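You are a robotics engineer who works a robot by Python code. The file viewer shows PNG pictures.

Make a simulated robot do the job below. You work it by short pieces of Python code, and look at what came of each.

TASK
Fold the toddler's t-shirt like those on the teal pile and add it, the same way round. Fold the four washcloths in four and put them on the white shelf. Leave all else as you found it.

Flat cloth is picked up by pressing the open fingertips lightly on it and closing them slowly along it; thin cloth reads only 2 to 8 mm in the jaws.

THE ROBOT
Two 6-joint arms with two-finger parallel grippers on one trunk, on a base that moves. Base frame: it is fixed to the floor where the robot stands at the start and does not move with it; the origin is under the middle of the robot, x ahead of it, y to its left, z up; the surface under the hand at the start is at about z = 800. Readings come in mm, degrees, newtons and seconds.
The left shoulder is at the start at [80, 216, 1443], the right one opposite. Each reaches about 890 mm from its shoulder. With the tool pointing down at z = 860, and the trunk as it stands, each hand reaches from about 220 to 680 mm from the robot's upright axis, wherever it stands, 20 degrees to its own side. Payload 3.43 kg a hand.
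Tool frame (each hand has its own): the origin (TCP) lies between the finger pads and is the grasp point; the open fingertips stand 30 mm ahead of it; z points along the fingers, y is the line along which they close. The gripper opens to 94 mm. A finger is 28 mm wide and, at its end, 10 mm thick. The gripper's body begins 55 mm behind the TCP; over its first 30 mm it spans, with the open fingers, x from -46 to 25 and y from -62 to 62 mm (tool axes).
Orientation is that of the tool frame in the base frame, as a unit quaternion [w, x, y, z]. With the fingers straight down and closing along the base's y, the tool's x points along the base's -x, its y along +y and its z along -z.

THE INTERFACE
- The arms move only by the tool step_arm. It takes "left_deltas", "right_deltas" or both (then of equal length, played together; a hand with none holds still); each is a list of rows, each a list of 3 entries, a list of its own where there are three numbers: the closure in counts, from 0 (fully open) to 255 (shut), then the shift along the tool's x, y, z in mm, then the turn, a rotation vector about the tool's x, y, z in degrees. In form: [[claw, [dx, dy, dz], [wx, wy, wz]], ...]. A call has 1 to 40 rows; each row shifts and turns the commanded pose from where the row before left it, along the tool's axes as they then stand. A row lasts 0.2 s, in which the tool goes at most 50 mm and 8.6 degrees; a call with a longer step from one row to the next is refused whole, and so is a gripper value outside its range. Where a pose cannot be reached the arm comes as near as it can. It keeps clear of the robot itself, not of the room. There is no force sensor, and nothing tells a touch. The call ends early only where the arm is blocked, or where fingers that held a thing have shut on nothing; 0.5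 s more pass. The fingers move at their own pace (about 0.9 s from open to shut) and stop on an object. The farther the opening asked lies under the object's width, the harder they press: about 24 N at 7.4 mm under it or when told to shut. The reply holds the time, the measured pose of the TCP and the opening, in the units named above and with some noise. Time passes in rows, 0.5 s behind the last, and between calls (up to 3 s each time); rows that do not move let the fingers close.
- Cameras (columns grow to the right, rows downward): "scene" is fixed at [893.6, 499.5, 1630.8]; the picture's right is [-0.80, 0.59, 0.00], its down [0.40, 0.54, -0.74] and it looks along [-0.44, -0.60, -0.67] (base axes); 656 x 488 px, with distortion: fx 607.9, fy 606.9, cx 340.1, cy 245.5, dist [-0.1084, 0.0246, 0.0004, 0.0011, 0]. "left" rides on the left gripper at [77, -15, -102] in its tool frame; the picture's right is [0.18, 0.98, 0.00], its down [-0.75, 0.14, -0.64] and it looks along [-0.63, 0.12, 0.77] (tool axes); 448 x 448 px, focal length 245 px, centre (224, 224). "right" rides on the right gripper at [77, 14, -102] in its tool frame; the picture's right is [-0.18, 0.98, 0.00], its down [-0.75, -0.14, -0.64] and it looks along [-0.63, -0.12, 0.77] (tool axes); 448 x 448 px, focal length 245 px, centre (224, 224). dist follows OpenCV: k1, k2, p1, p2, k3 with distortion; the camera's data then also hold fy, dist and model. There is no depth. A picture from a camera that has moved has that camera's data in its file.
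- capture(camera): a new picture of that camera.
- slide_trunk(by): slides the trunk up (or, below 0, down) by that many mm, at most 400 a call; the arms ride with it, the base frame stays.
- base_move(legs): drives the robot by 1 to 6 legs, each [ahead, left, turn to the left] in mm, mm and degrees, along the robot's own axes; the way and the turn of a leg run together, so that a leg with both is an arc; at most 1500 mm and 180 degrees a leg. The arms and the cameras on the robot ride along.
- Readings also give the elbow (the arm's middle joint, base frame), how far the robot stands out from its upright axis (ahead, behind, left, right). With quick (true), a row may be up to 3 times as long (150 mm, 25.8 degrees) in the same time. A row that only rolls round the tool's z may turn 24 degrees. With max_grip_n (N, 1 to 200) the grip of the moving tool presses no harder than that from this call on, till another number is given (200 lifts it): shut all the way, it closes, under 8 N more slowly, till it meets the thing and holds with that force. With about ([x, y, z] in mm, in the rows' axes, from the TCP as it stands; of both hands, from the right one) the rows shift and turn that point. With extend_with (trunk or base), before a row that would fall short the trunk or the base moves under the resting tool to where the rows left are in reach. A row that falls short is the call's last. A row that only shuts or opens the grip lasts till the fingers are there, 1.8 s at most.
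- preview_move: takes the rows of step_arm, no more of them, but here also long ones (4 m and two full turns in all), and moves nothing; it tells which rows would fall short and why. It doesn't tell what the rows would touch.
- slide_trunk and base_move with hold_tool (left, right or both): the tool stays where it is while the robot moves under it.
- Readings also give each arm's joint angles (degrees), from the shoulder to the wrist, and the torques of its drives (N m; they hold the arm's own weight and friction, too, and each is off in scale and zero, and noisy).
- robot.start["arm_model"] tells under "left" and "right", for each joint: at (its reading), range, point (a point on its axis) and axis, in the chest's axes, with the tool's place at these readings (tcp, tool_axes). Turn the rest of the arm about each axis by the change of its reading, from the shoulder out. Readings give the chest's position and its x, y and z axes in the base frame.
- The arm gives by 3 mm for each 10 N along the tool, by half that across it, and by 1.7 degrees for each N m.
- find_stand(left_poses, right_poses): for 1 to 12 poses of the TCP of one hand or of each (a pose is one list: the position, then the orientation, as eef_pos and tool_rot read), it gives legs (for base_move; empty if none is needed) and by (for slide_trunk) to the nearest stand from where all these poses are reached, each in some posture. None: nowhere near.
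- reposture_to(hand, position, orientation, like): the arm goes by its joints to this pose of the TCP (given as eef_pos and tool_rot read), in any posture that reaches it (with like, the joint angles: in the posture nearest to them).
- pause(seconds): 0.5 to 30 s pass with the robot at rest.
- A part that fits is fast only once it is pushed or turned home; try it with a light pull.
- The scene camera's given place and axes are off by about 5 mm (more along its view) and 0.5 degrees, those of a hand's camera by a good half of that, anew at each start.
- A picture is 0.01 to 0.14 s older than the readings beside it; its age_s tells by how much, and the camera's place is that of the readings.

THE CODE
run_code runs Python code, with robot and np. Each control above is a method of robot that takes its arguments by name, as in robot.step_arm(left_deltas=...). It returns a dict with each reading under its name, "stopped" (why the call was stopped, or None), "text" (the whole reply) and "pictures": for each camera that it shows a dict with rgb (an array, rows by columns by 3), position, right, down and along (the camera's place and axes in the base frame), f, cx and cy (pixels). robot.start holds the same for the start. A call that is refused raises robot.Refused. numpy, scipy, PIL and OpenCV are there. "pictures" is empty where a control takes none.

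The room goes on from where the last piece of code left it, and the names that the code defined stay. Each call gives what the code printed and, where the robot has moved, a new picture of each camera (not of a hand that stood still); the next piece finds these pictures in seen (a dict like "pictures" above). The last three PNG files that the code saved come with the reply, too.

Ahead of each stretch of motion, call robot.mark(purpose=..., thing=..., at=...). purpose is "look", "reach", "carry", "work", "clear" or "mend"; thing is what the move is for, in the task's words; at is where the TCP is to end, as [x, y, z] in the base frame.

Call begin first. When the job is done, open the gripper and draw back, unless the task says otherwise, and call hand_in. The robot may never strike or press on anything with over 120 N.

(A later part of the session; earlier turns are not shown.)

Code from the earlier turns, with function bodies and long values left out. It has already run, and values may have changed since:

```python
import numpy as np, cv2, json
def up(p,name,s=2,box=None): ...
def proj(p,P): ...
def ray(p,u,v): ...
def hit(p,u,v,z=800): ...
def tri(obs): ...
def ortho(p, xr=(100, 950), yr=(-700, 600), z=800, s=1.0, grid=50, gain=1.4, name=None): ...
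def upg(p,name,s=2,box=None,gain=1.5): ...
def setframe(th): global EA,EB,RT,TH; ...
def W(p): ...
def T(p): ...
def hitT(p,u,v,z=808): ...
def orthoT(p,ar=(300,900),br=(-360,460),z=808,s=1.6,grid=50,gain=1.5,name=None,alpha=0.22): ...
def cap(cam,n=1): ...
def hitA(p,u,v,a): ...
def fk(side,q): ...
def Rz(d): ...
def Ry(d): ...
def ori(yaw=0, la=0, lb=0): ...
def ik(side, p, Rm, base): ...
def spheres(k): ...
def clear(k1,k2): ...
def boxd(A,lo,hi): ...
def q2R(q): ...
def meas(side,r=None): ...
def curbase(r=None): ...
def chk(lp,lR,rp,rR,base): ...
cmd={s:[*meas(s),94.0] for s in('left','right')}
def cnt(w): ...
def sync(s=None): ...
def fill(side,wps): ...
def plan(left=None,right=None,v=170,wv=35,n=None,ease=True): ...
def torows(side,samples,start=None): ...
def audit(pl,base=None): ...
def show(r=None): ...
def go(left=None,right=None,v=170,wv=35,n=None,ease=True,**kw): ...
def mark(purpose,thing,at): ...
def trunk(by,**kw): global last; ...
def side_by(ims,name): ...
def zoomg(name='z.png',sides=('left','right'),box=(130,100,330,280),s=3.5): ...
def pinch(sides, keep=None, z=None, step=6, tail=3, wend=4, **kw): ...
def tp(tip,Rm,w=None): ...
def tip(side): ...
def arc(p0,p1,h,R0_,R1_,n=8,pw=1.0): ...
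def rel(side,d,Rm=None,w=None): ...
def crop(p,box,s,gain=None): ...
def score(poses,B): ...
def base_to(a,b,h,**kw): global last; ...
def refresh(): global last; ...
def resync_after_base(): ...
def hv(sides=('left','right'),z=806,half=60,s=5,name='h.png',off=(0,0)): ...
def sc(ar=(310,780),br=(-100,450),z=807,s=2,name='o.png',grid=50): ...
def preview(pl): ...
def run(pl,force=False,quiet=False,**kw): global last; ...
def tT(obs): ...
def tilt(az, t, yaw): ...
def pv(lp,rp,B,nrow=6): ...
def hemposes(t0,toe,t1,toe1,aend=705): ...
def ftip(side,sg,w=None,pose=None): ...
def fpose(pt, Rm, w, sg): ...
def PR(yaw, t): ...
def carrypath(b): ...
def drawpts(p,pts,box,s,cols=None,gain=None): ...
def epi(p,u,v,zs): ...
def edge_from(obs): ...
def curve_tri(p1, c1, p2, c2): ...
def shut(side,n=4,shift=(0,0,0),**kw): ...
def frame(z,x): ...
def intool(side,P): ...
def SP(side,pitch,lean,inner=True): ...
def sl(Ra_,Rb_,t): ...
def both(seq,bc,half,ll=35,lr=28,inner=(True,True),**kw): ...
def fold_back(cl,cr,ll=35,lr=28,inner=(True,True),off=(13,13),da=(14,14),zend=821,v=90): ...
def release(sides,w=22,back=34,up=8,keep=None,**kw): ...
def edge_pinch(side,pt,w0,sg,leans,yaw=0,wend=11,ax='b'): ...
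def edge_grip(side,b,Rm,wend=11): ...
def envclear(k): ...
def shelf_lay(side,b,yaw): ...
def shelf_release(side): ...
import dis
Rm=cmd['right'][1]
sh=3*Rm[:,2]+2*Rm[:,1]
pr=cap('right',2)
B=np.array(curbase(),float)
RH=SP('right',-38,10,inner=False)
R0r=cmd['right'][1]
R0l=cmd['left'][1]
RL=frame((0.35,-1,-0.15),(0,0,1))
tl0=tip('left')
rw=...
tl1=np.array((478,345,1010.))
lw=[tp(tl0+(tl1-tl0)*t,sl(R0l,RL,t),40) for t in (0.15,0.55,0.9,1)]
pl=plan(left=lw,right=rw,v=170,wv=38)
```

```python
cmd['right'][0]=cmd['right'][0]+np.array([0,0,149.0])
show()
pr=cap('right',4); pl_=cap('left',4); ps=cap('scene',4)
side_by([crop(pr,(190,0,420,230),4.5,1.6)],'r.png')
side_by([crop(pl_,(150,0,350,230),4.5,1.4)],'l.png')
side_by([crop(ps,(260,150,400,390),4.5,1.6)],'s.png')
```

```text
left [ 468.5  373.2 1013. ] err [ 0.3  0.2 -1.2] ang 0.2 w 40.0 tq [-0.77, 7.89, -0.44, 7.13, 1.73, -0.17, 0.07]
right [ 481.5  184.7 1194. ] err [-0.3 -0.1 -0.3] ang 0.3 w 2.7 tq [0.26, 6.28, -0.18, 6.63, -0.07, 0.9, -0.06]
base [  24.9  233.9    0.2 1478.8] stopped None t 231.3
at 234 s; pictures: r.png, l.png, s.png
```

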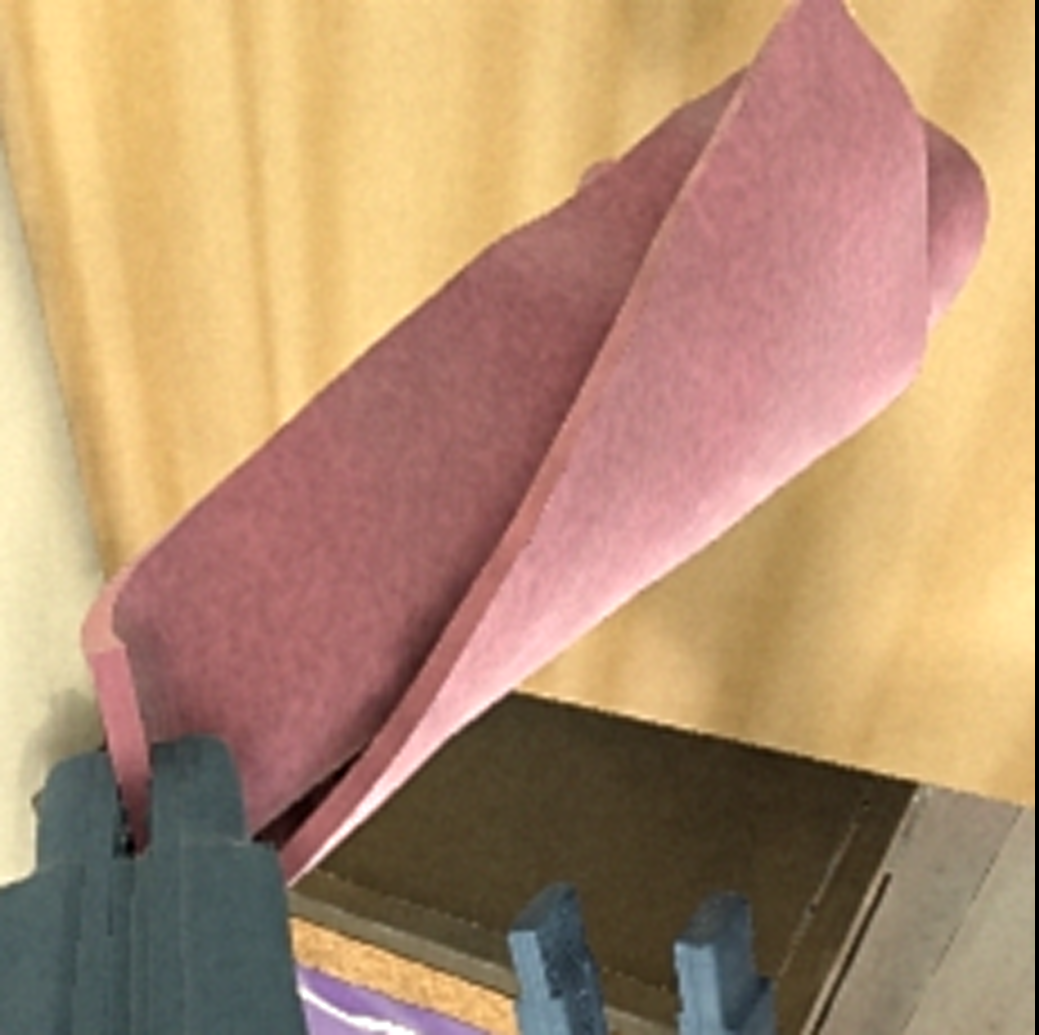

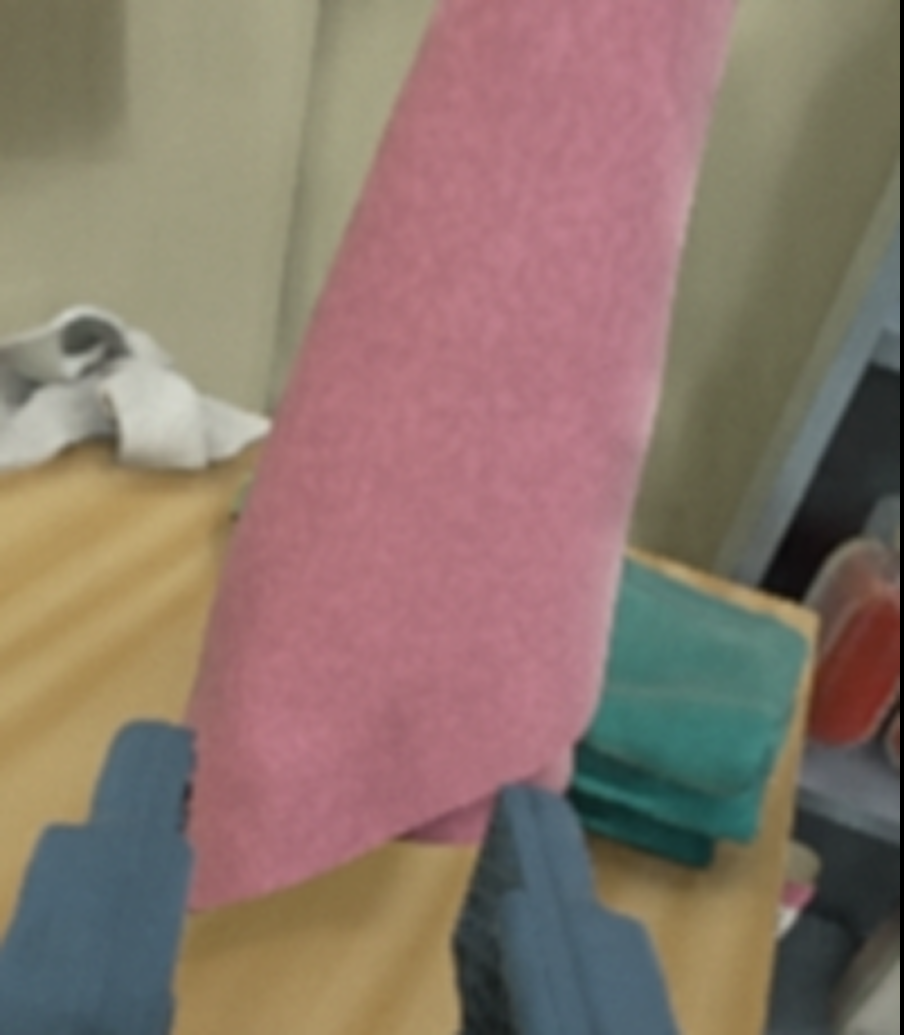

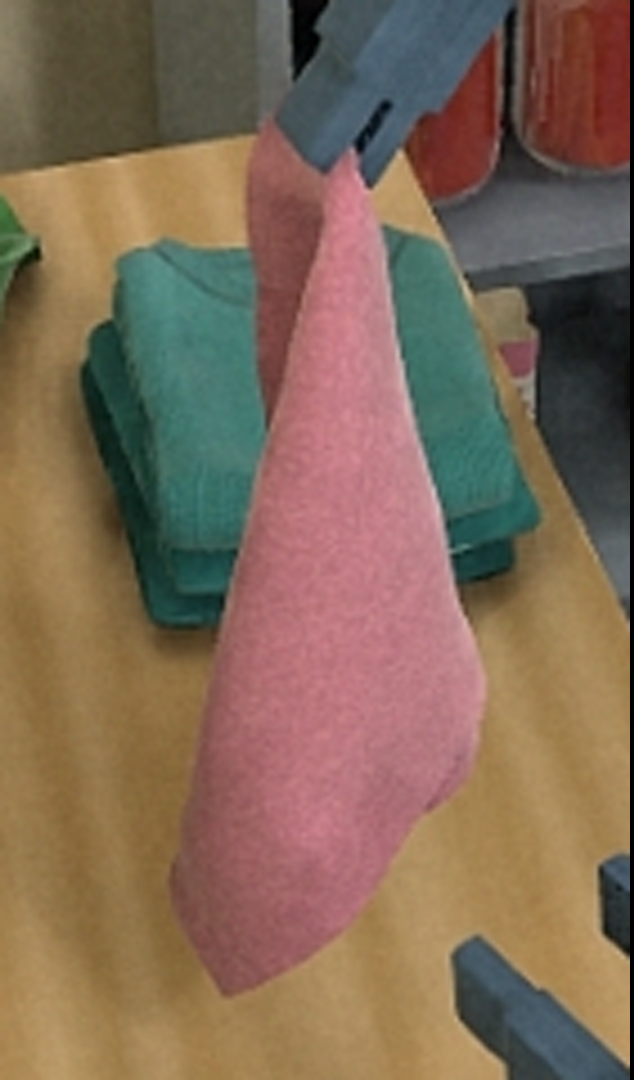

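```python
def ray(p,u,v):
    a=hitT(p,u,v,0); b=hitT(p,u,v,500)
    o=T(np.array(p['position'],float)); d=a-b; d/=np.linalg.norm(d)
    if np.dot(a-o,d)<0: d=-d
    fw=T(np.array(p['position'],float)+np.array(p['along']))-o
    if np.dot(d,fw)<0: d=-d
    return o,d
def onsphere(p,u,v,c,r):
    o,d=ray(p,u,v); q=o-c
    bq=np.dot(q,d); disc=bq*bq-(q@q-r*r)
    return o+d*(-bq+np.sqrt(max(disc,0)))
tr=tip('right'); print(tr)
def px(box,s,x,y): return (box[0]+x/s, box[1]+y/s)
bx=(190,0)
for nm,(x,y),r in [('C1',(820,-20),215),('fold',(920,370),190),('fold2',(985,200),260),('low',(600,165),325),('H2end?',(745,70),235)]:
    print(nm,[np.round(onsphere(pr,*px(bx,4.5,x,y),tr,r+d)) for d in (-15,0,15)])
print(tT([(pl_,*px((150,0),4.5,180,912)),(ps,*px((260,150),4.5,228,995))]))
print(tT([(pl_,*px((150,0),4.5,180,912)),(ps,*px((260,150),4.5,228,995)),(pr,*px(bx,4.5,600,165))]))
```

```text
[ 500.  190. 1171.]
Traceback (most recent call last):
  File "code106", line 2, in ray
    a=hitT(p,u,v,0); b=hitT(p,u,v,500)
  File "code5", line 9, in hitT
    def hitT(p,u,v,z=808): return T(hit(p,u,v,z))
                                    ~~~^^^^^^^^^
  File "code2", line 21, in hit
    d=ray(p,u,v); t=(z-p['position'][2])/d[2]; return p['position']+t*d
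  File "code106", line 2, in ray
    a=hitT(p,u,v,0); b=hitT(p,u,v,500)
RecursionError: maximum recursion depth exceeded
at 234 s; pictures: none, as the robot has not moved
```

```python
import cv2
print({k:(v if k!='rgb' else None) for k,v in ps.items()})
print({k:(v if k!='rgb' else None) for k,v in pr.items()})
def ray(p,u,v):
    f=p['f']; fy=p.get('fy',f) or f
    if p.get('dist') is not None:
        K=np.array([[f,0,p['cx']],[0,fy,p['cy']],[0,0,1.]])
        x,y=cv2.undistortPoints(np.array([[[u,v]]],float),K,np.array(p['dist'],float))[0,0]
    else:
        x=(u-p['cx'])/f; y=(v-p['cy'])/fy
    d=x*np.array(p['right'])+y*np.array(p['down'])+np.array(p['along'])
    return d/np.linalg.norm(d)
def rayT(p,u,v):
    o=T(np.array(p['position'],float)); return o,T(np.array(p['position'],float)+ray(p,u,v))-o
def onsphere(p,u,v,c,r):
    o,d=rayT(p,u,v); q=o-c
    bq=np.dot(q,d); disc=bq*bq-(q@q-r*r)
    return o+d*(-bq+np.sqrt(max(disc,0)))
# round-trip test
for p in (ps,pr):
    P=hitT(p,60,50,900); 
    print(P, proj(p,W(P)))
bx=(190,0)
for nm,(x,y),r in [('C1',(820,-20),215),('fold',(920,370),190),('fold2',(985,200),260),('low',(600,165),325),('H2end?',(745,70),235)]:
    print(nm,[np.round(onsphere(pr,*px(bx,4.5,x,y),tr,r+d)) for d in (-15,0,15)])
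print(tT([(pl_,*px((150,0),4.5,180,912)),(ps,*px((260,150),4.5,228,995))]))
print(tT([(pl_,*px((150,0),4.5,180,912)),(ps,*px((260,150),4.5,228,995)),(pr,*px(bx,4.5,600,165))]))
```

```text
{'position': array([ 893.6,  499.5, 1630.8]), 'right': array([-0.8044,  0.594 ,  0.    ]), 'down': array([ 0.3963,  0.5366, -0.745 ]), 'along': array([-0.4425, -0.5993, -0.6671]), 'f': 607.9, 'cx': 340.1, 'cy': 245.5, 'fy': 606.9, 'dist': array([-0.1084,  0.0246,  0.0004,  0.0011,  0.    ]), 'model': 'radial', 'age_s': 0.109, 'rgb': None}
{'position': array([ 421.3,  -67.3, 1254.7]), 'right': array([-0.6701,  0.4593, -0.5831]), 'down': array([-0.1023,  0.721 ,  0.6853]), 'along': array([ 0.7352,  0.5188, -0.4362]), 'f': 245.2, 'cx': 224.0, 'cy': 224.0, 'age_s': 0.107, 'rgb': None}
[ 1017.48166205 -1058.91237654   900.        ] [60.01234943 50.03082266]
[1268.66252754  210.24568199  900.        ] [59.97893138 49.97498529]
C1 [array([485., 144., 977.]), array([489., 147., 961.]), array([493., 150., 945.])]
fold [array([ 448.,  195., 1004.]), array([450., 201., 988.]), array([452., 208., 973.])]
fold2 [array([455., 191., 930.]), array([456., 196., 915.]), array([458., 201., 899.])]
low [array([562., 202., 867.]), array([567., 206., 853.]), array([572., 210., 839.])]
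H2end? [array([502., 161., 953.]), array([506., 165., 937.]), array([511., 169., 922.])]
(array([545.8, 229.8, 862.5]), [[-0.9, 1.0], [0.2, -1.2]])
(array([554.8, 212. , 846.6]), [[-1.9, -0.6], [-7.6, -2.8], [10.4, 3.8]])
at 234 s; pictures: none, as the robot has not moved
```

```python
R1=cmd['right'][1]
Rm1=ori(5,-38,-10); R2=ori(-72,-37,-14)
pl=plan(right=[tp((505,182,1171),Rm1,0),tp((510,175,1171),R2,0)],v=120,wv=42)
print(len(pl['right']),audit(pl))
mark('work','pink washcloth',tp((510,175,1171),R2)[0])
run(pl)
robot.pause(seconds=0.5)
pr=cap('right',2); pl_=cap('left',2); ps=cap('scene',2)
side_by([crop(pr,(0,0,448,260),2.3,1.4)],'r.png')
side_by([crop(pl_,(130,0,350,240),4.3,1.4)],'l.png')
side_by([crop(ps,(250,150,400,390),4.3,1.6)],'s.png')
```

```text
22 (array([ 24.,   8., 207.,  51., 153.]), array([ 0,  1,  0,  0, 21]), 22)
audit (array([ 24.,   8., 207.,  51., 153.]), array([ 0,  1,  0,  0, 21]), 22)
left [ 468.3  373.1 1013.6] err [ 0.2  0.1 -0.6] ang 0.3 w 40.0 tq [-0.45, 8.39, -0.04, 7.84, 1.71, -0.18, 0.0]
right [ 492.2  168.5 1194.7] err [0.1 0.3 0.6] ang 0.3 w 2.7 tq [-0.22, 6.35, -0.1, 6.67, -0.06, 1.03, 0.05]
base [  24.8  233.9    0.2 1478.7] stopped None t 238.8
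at 240 s; pictures: scene, right, r.png, l.png, s.png
```

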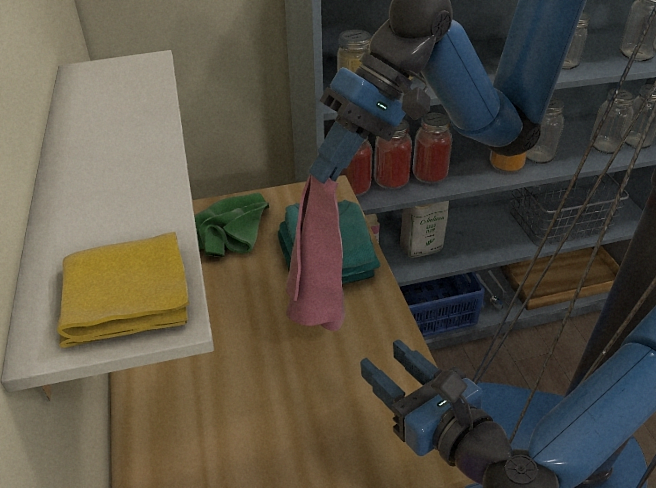

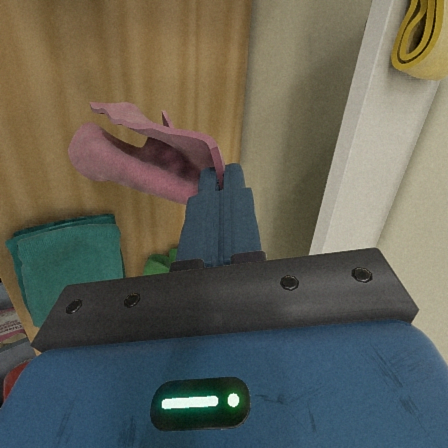

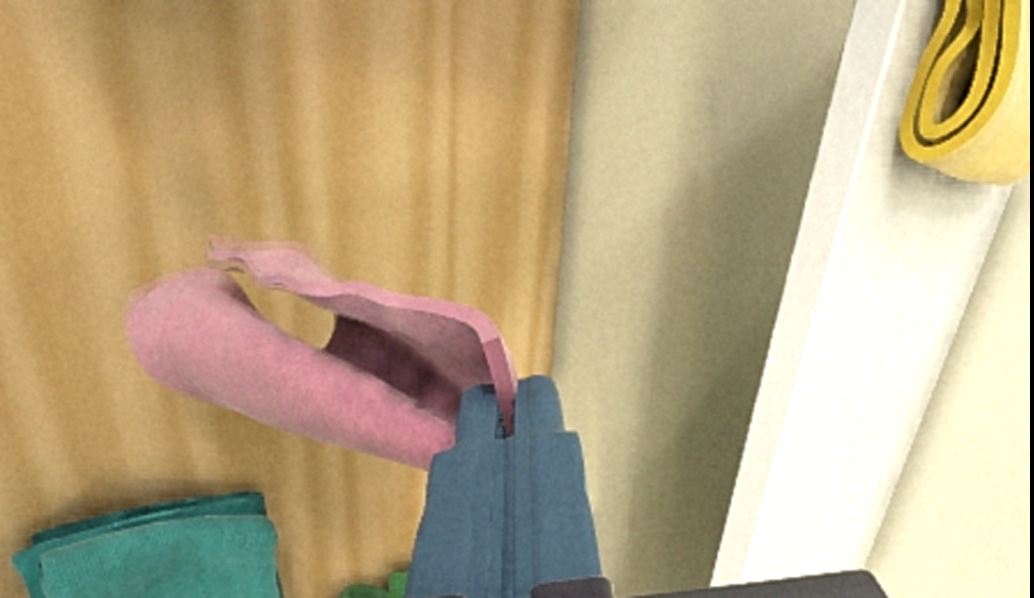

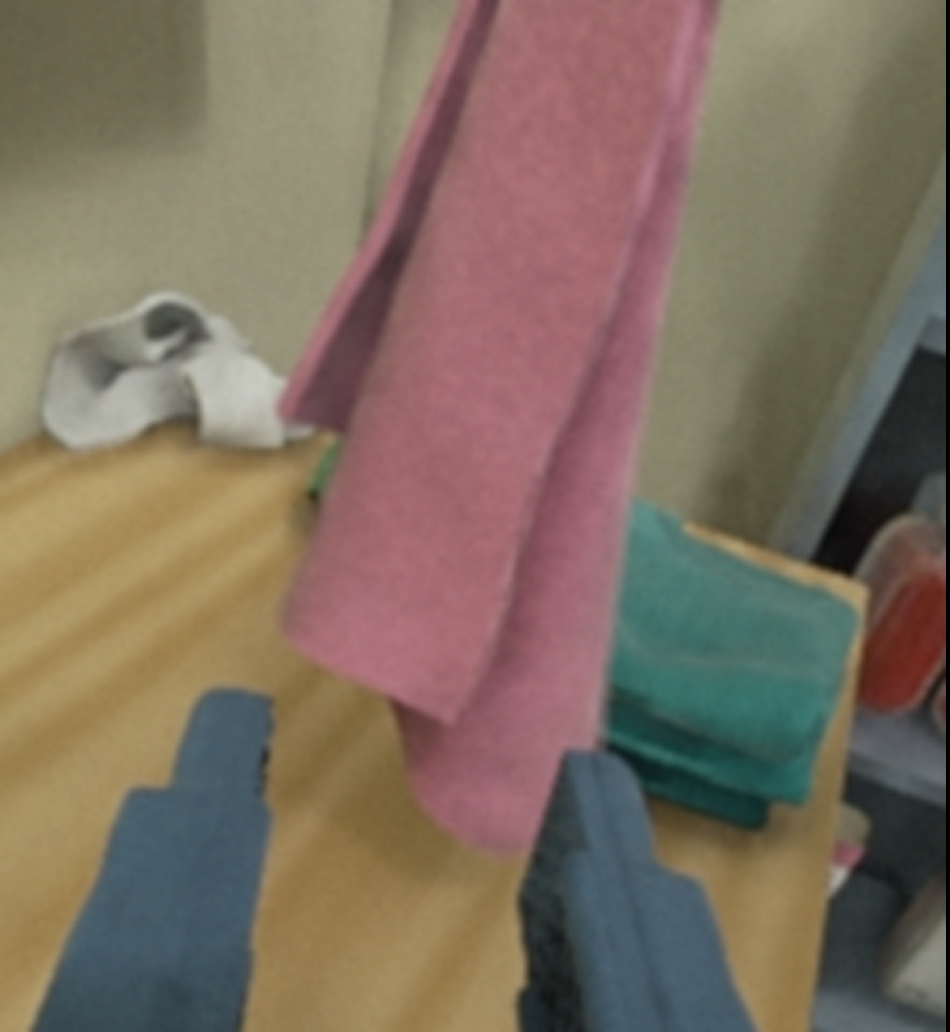

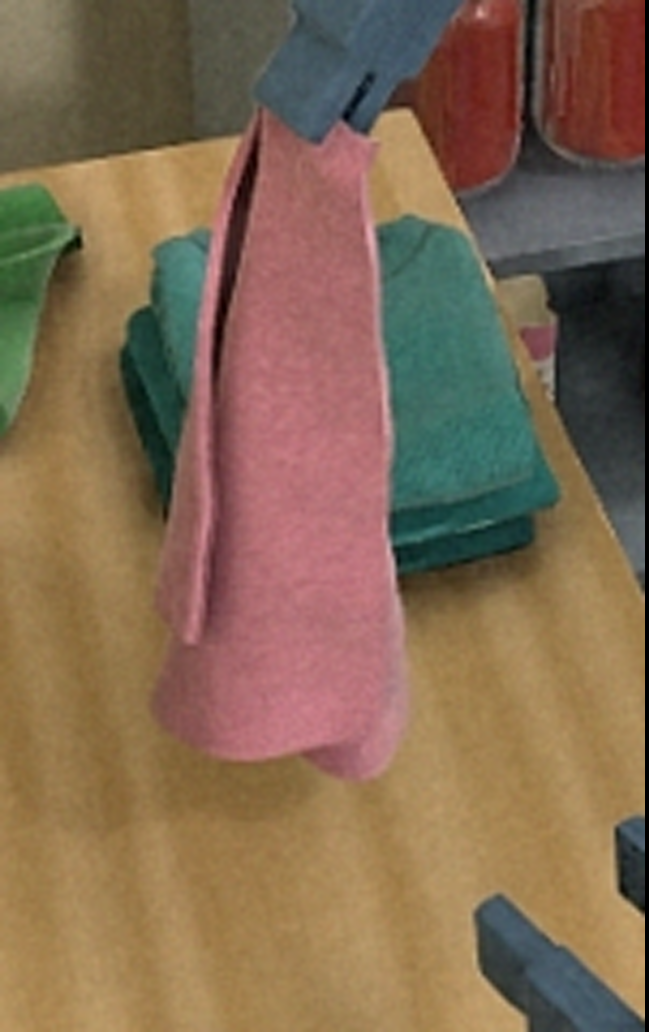

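```python
pr=cap('right',3); pl_=cap('left',3); ps=cap('scene',3)
side_by([crop(pr,(60,80,240,220),5.5,1.4)],'r.png')
side_by([crop(pl_,(170,0,330,220),4.7,1.4)],'l.png')
side_by([crop(ps,(270,160,370,350),5.5,1.6)],'s.png')
```

```text
at 243 s; pictures: r.png, l.png, s.png
```

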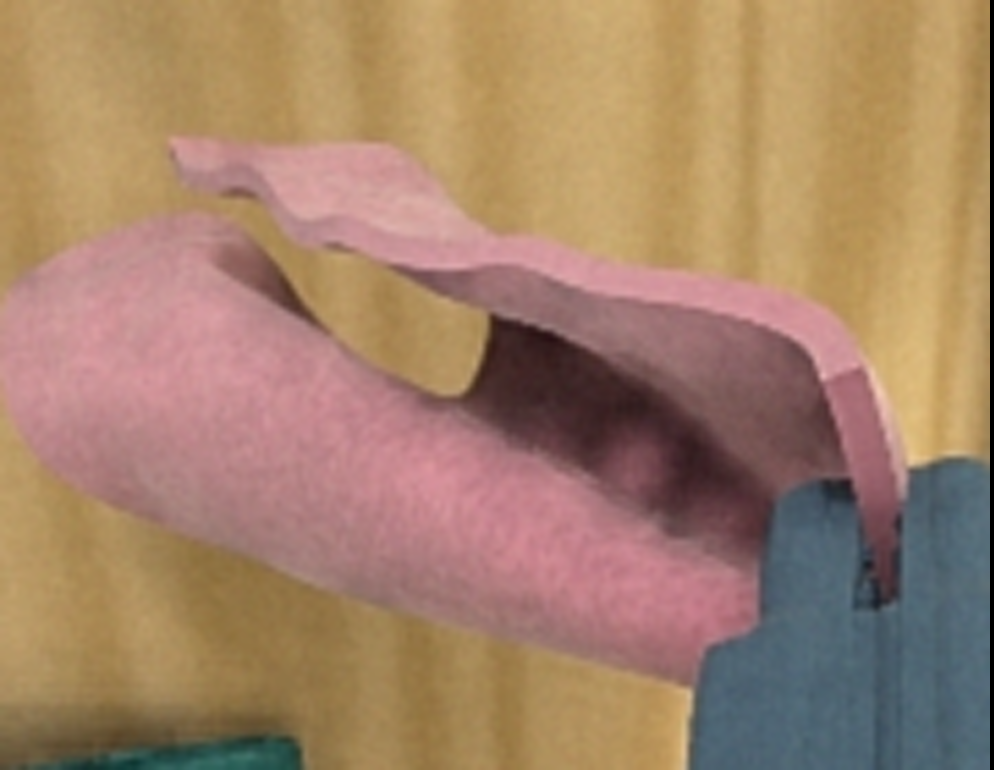

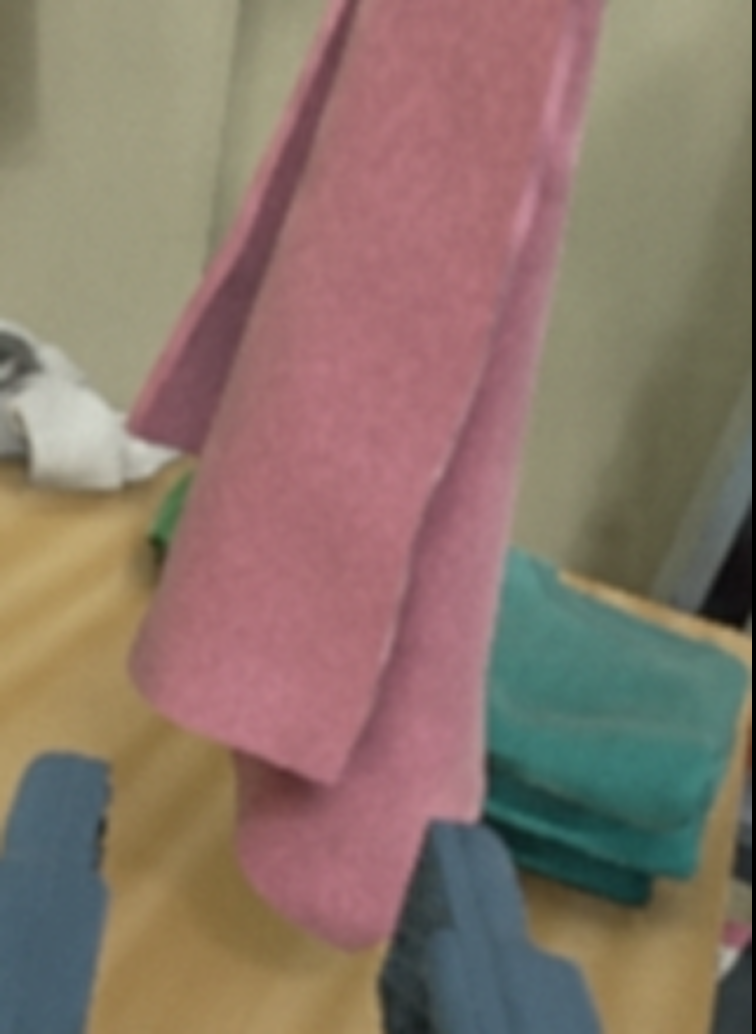

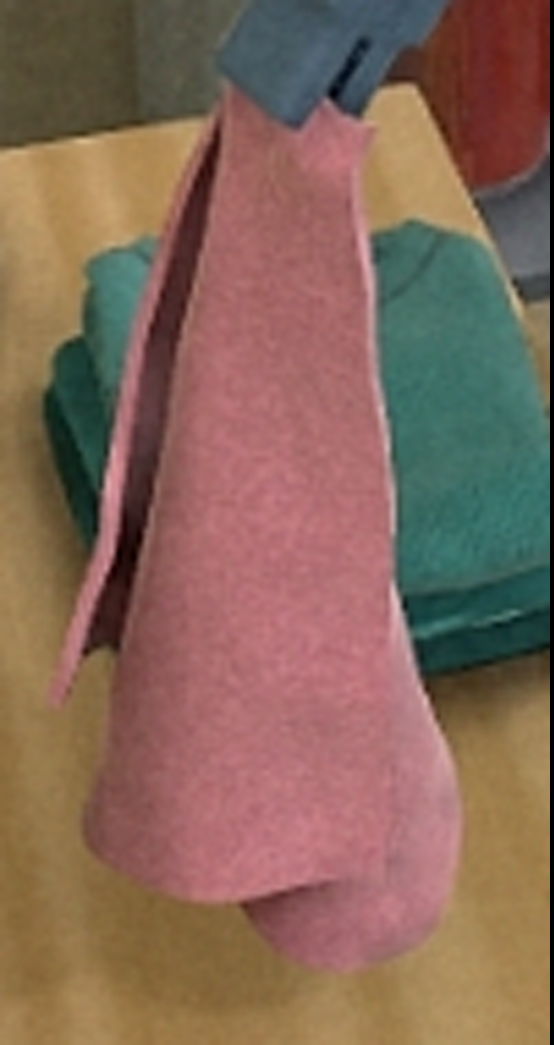

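```python
L=lambda x,y:(pl_,170+x/4.7,y/4.7); S=lambda x,y:(ps,270+x/5.5,160+y/5.5); Rr=lambda x,y:(pr,60+x/5.5,80+y/5.5)
print('C1',tT([L(125,432),S(55,705)]))
print('C2',tT([L(332,782),S(385,880),Rr(172,145)]))
print('C2',tT([L(332,782),Rr(172,145)]))
print('C0',tT([S(372,128),Rr(845,372)]))
pr2=cap('right',1); pl2=cap('left',1); ps2=cap('scene',1)
side_by([crop(ps,(270,160,370,350),4.5,1.6),crop(ps2,(270,160,370,350),4.5,1.6)],'s.png')
side_by([crop(pl_,(170,0,330,220),3.7,1.4),crop(pl2,(170,0,330,220),3.7,1.4)],'l.png')
```

```text
C1 (array([575.1, 167.5, 986.8]), [[1.8, -1.1], [-0.9, 1.5]])
C2 (array([494.1, 206.3, 935.9]), [[-0.0, -1.6], [-0.9, 1.0], [-2.2, -0.2]])
C2 (array([495.2, 206. , 934. ]), [[-1.1, -0.7], [-1.5, -0.0]])
C0 (array([ 493.1,  199.8, 1185.7]), [[0.7, 0.7], [1.9, 1.6]])
at 243 s; pictures: s.png, l.png
```

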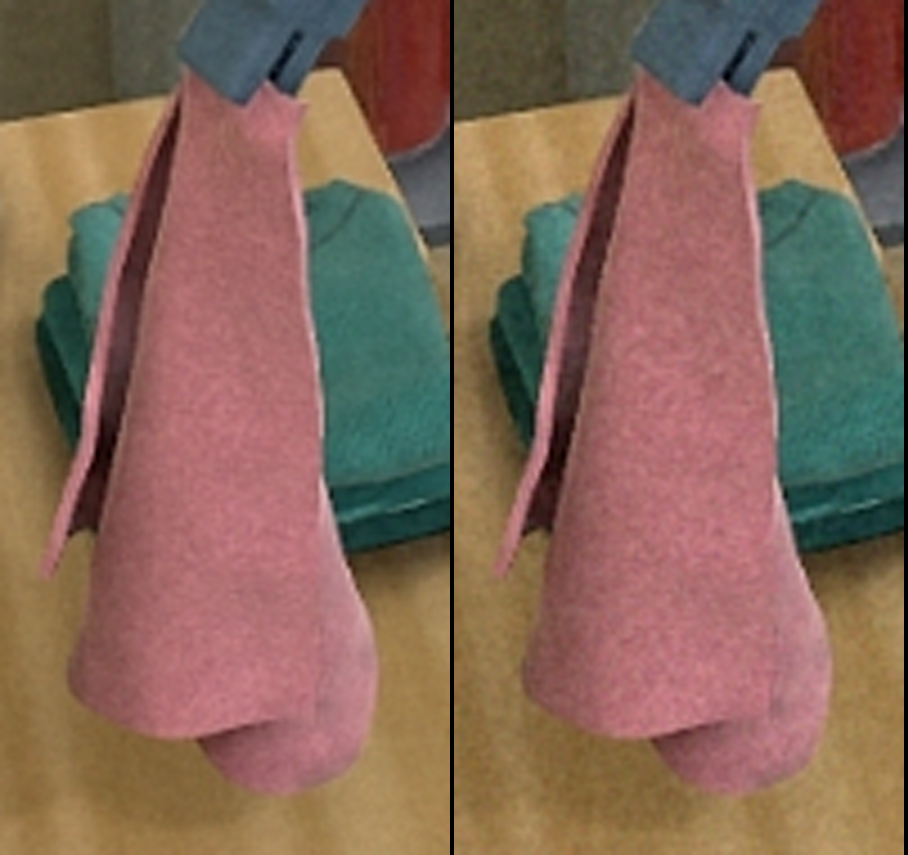

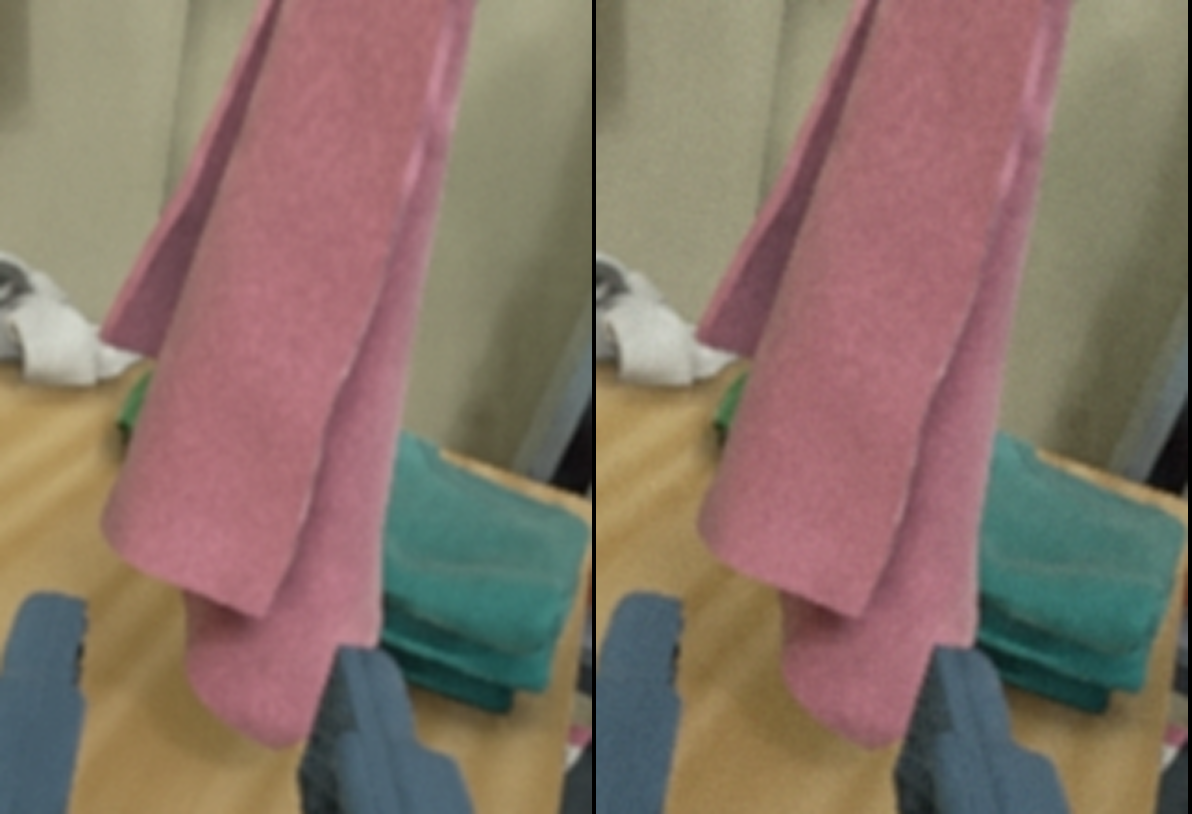

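```python
l=lambda x,y:(170+x/4.7,y/4.7); s_=lambda x,y:(270+x/5.5,160+y/5.5)
print(curve_tri(pl_,[l(130,430),l(165,355),l(215,270),l(270,150),l(335,5)],ps,[s_(52,715),s_(75,640),s_(105,545),s_(115,470),s_(135,350),s_(170,215),s_(220,110)]))
print(curve_tri(pl_,[l(160,443),l(197,455)],ps,[s_(60,705),s_(88,652),s_(115,650)]))
print(curve_tri(ps,[s_(88,652),s_(112,650)],pl_,[l(125,432),l(197,455),l(300,490)]))
print(curve_tri(pl_,[l(130,670),l(197,470),l(270,260)],ps,[s_(85,830),s_(115,680),s_(150,520),s_(200,270),s_(225,110)]))
```

```text
[(array([575.1, 168.6, 986.6]), np.float64(0.4)), (array([ 568.8,  167.8, 1005.5]), np.float64(0.1)), (array([ 560.6,  162.8, 1025. ]), np.float64(0.0)), (array([ 553.3,  158.6, 1049.3]), np.float64(0.0)), (array([ 546.6,  152.1, 1074.9]), np.float64(0.2))]
[(array([570.6, 159.1, 981.8]), np.float64(0.0)), (array([564.6, 145.6, 976.7]), np.float64(0.0))]
[(array([558.6, 131.8, 971.3]), np.float64(0.0)), (array([552.1, 133.7, 972.2]), np.float64(0.0))]
[(array([569.4, 153.5, 916.1]), np.float64(3.2)), (array([558.1, 162.3, 979.7]), np.float64(0.0)), (array([ 547.5,  163.6, 1030.6]), np.float64(0.0))]
at 243 s; pictures: none, as the robot has not moved
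```

```python
B=np.array(curbase(),float)
for za in (-0.2,-0.1,0,0.1,0.2):
  for zz in (-0.12,-0.3):
    Rq=frame((za,-1,zz),(-0.28,0,1))
    t=np.array([562,150,998.])
    print(za,zz,chk(tp(t,Rq)[0],Rq,cmd['right'][0],cmd['right'][1],B)[:2], chk(tp(t-80*Rq[:,2],Rq)[0],Rq,cmd['right'][0],cmd['right'][1],B)[0])
```

```text
-0.2 -0.12 (array([  1.,   8., 112.,  78., 153.]), array([ -8.,  38.,   0.,  23.,  83., -90.,  45.])) [ -0.   8. 168.  51. 153.]
-0.2 -0.3 (array([ 14.,   8.,  87.,  70., 153.]), array([ -9.,  30.,   0.,  46.,  74., -88.,  59.])) [ 17.   8. 145.  51. 153.]
-0.1 -0.12 (array([  9.,   8., 107.,  89., 153.]), array([ -8.,  28.,   0.,  40.,  84., -85.,  53.])) [ 11.   8. 164.  69. 153.]
-0.1 -0.3 (array([ 22.,   8.,  81.,  84., 153.]), array([ -9.,  24.,   0.,  55.,  74., -84.,  64.])) [ 21.   8. 139.  71. 153.]
0 -0.12 (array([ 18.,   8., 102., 100., 153.]), array([ -8.,  22.,   0.,  50.,  86., -80.,  58.])) [ 23.   8. 161.  69. 153.]
0 -0.3 (array([ 31.,   8.,  76.,  99., 153.]), array([ -9.,  19.,   0.,  62.,  75., -79.,  68.])) [ 26.   8. 132.  83. 153.]
0.1 -0.12 (array([ 26.,   8.,  97., 109., 153.]), array([ -9.,  17.,   0.,  58.,  87., -74.,  61.])) [ 30.   8. 157.  69. 153.]
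0.1 -0.3 (array([ 39.,   8.,  71., 109., 153.]), array([-10.,  15.,   0.,  68.,  75., -73.,  72.])) [ 31.   8. 127.  98. 153.]
0.2 -0.12 (array([ 33.,   8.,  93., 112., 153.]), array([-10.,  13.,   0.,  64.,  88., -68.,  63.])) [ 36.   8. 152.  70. 153.]
0.2 -0.3 (array([ 46.,   8.,  67., 118., 153.]), array([-11.,  12.,   0.,  73.,  74., -67.,  75.])) [ 36.   8. 122. 114. 153.]
at 243 s; pictures: none, as the robot has not moved
```

```python
Rq=frame((-0.22,-1,-0.28),(-0.28,0,1))
hem=np.array([569,168,1004.])
pre=hem-30*Rq[:,2]+np.array([3,0,0])
R0l=cmd['left'][1]; tl0=tip('left')
pl=plan(left=[tp((560,290,1022),sl(R0l,Rq,0.7),36),tp(pre,Rq,32)],v=150,wv=35)
mark('reach','pink washcloth',tp(hem+20*Rq[:,2],Rq)[0])
run(pl)
pl_=cap('left',3); ps=cap('scene',3)
side_by([crop(pl_,(140,40,320,240),5,1.4)],'l.png')
side_by([crop(ps,(240,200,380,380),5.5,1.6)],'s.png')
print(np.round(Rq,2).T)
```

```text
audit (array([ 10.,   8., 127.,  48., 153.]), array([8, 0, 8, 8, 0]), 9)
left [ 584.   224.1 1019.6] err [-0.5 -0.4 -0.2] ang 0.2 w 33.0 tq [0.15, 20.45, 0.1, 7.05, 1.59, -0.35, -0.07]
right [ 492.2  168.6 1194.4] err [0.1 0.4 0.3] ang 0.4 w 2.7 tq [0.21, 6.12, -0.11, 6.65, -0.01, 1.09, 0.09]
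base [  25.   234.1    0.2 1478.7] stopped None t 245.6
[[-0.32 -0.19  0.93]
 [-0.93  0.28 -0.26]
 [-0.21 -0.94 -0.26]]
at 246 s; pictures: scene, left, l.png, s.png
```

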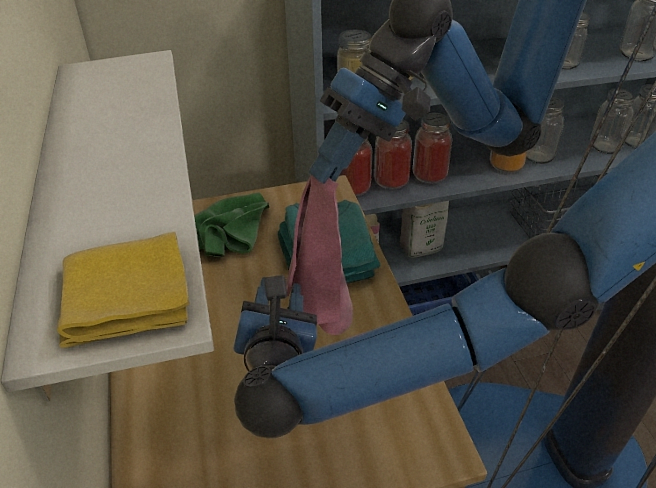

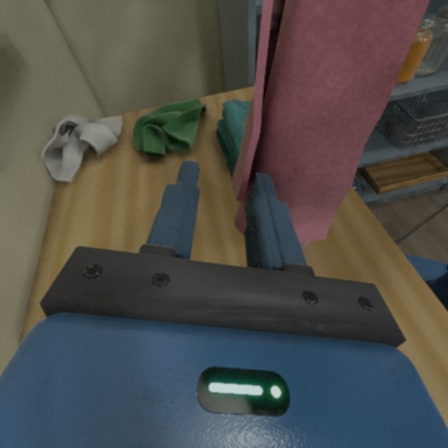

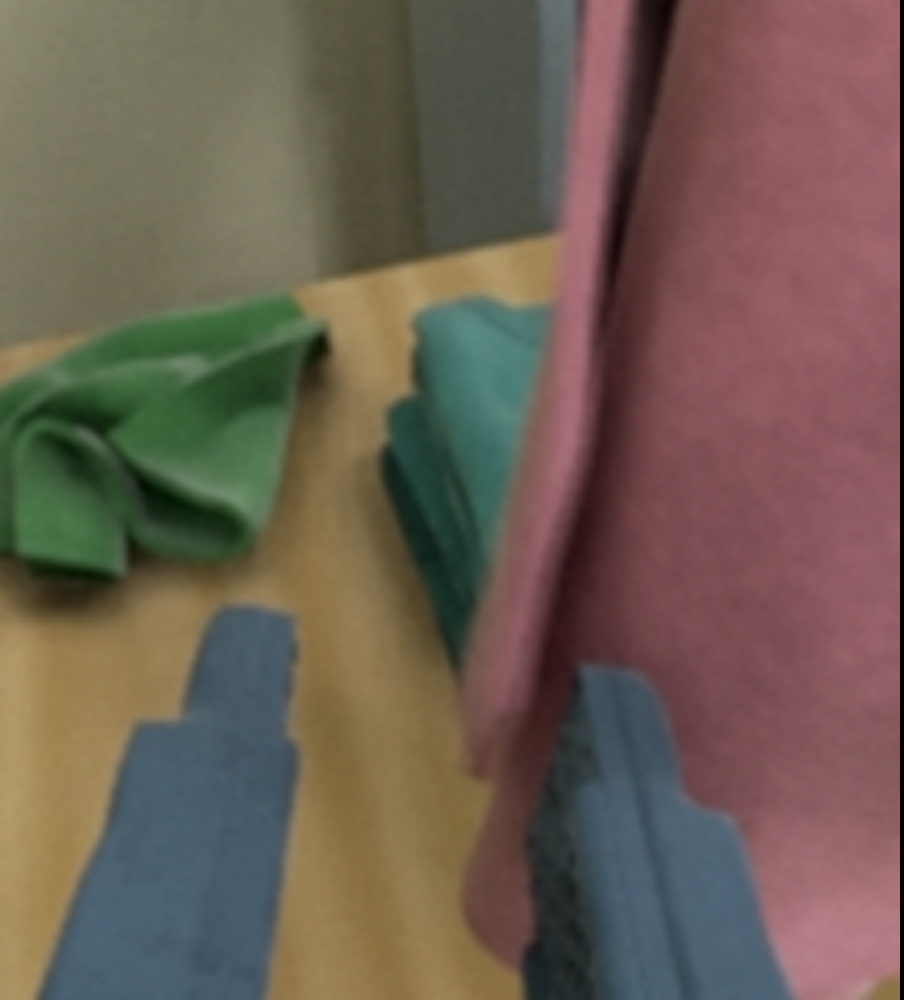

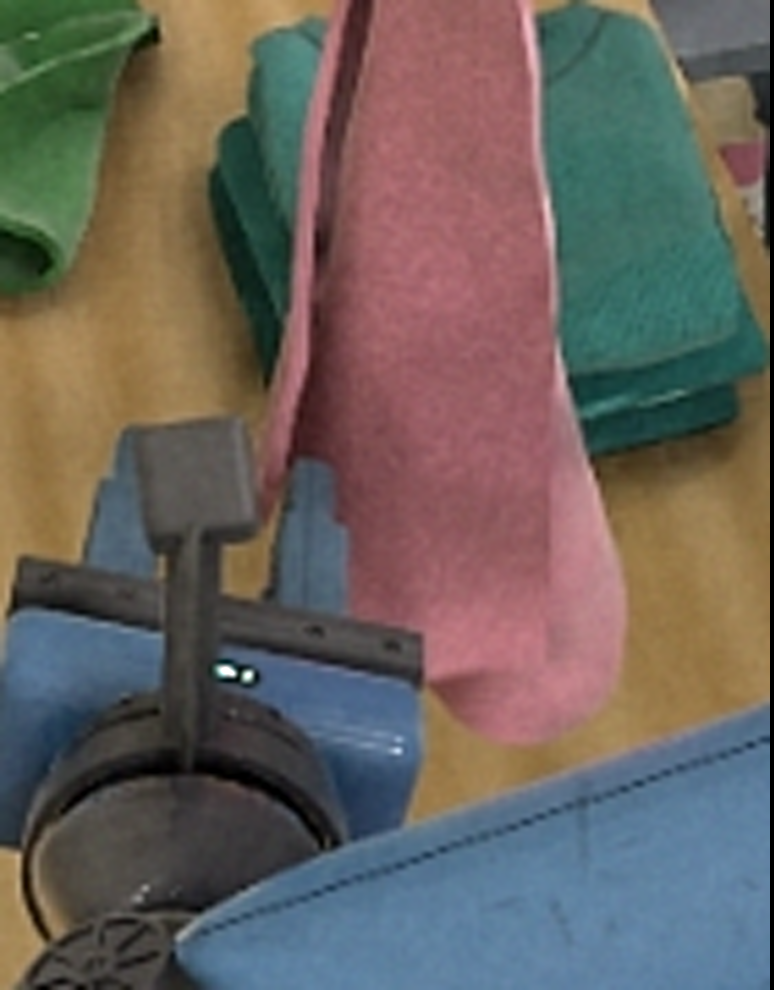

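```python
pl_=cap('left',3); ps=cap('scene',3)
pts=[np.array(p,float) for p in [(575.1,168.6,986.6),(568.8,167.8,1005.5),(560.6,162.8,1025),(553.3,158.6,1049.3),(564.6,145.6,976.7)]]
a=drawpts(pl_,pts,(180,60,320,240),5.5,gain=1.5); b=drawpts(ps,pts,(260,220,340,320),9,gain=1.6)
side_by([a,b],'l.png')
for p in pts: print(np.round(intool('left',p),1))
```

```text
[-17.3   1.8  33.4]
[ 2.4  2.5 30.5]
[24.1  3.7 31.7]
[49.8  3.  30.8]
[-18.8   7.7  59.8]
at 248 s; pictures: l.png
```

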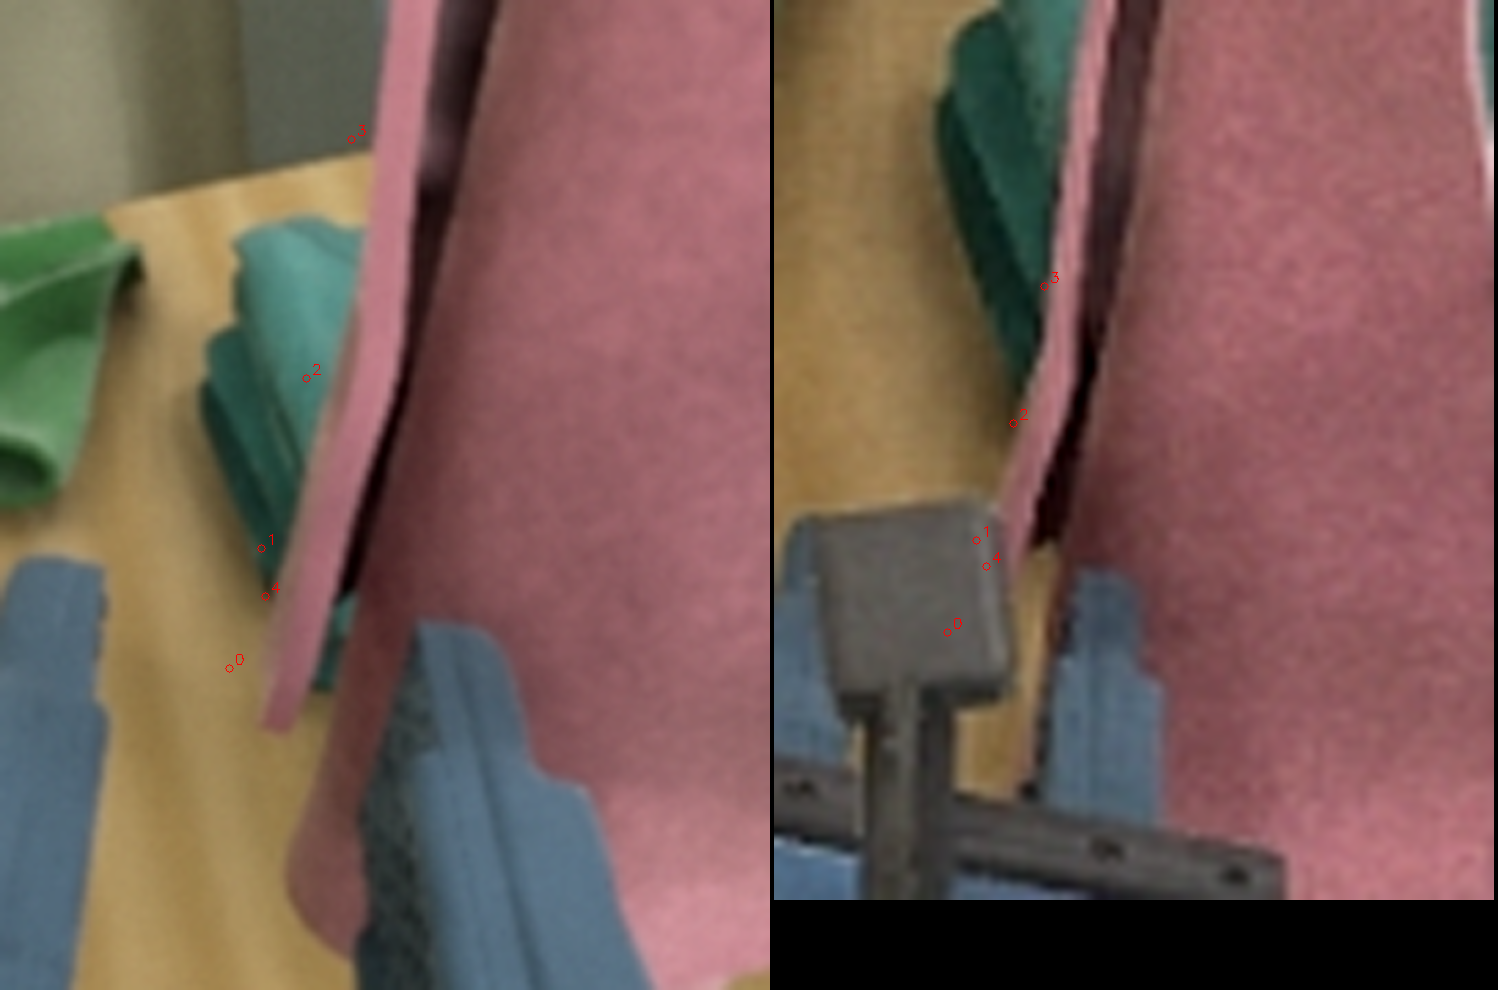

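```python
pl_=cap('left',2); ps=cap('scene',2); pr=cap('right',2)
a=drawpts(pl_,pts,(180,60,320,240),5.5,gain=1.5); b=drawpts(ps,pts,(260,220,340,320),9,gain=1.6)
side_by([a,b],'l.png')
side_by([drawpts(pr,pts,(40,20,240,220),4.5,gain=1.4)],'r.png')
```

```text
at 248 s; pictures: l.png, r.png
```

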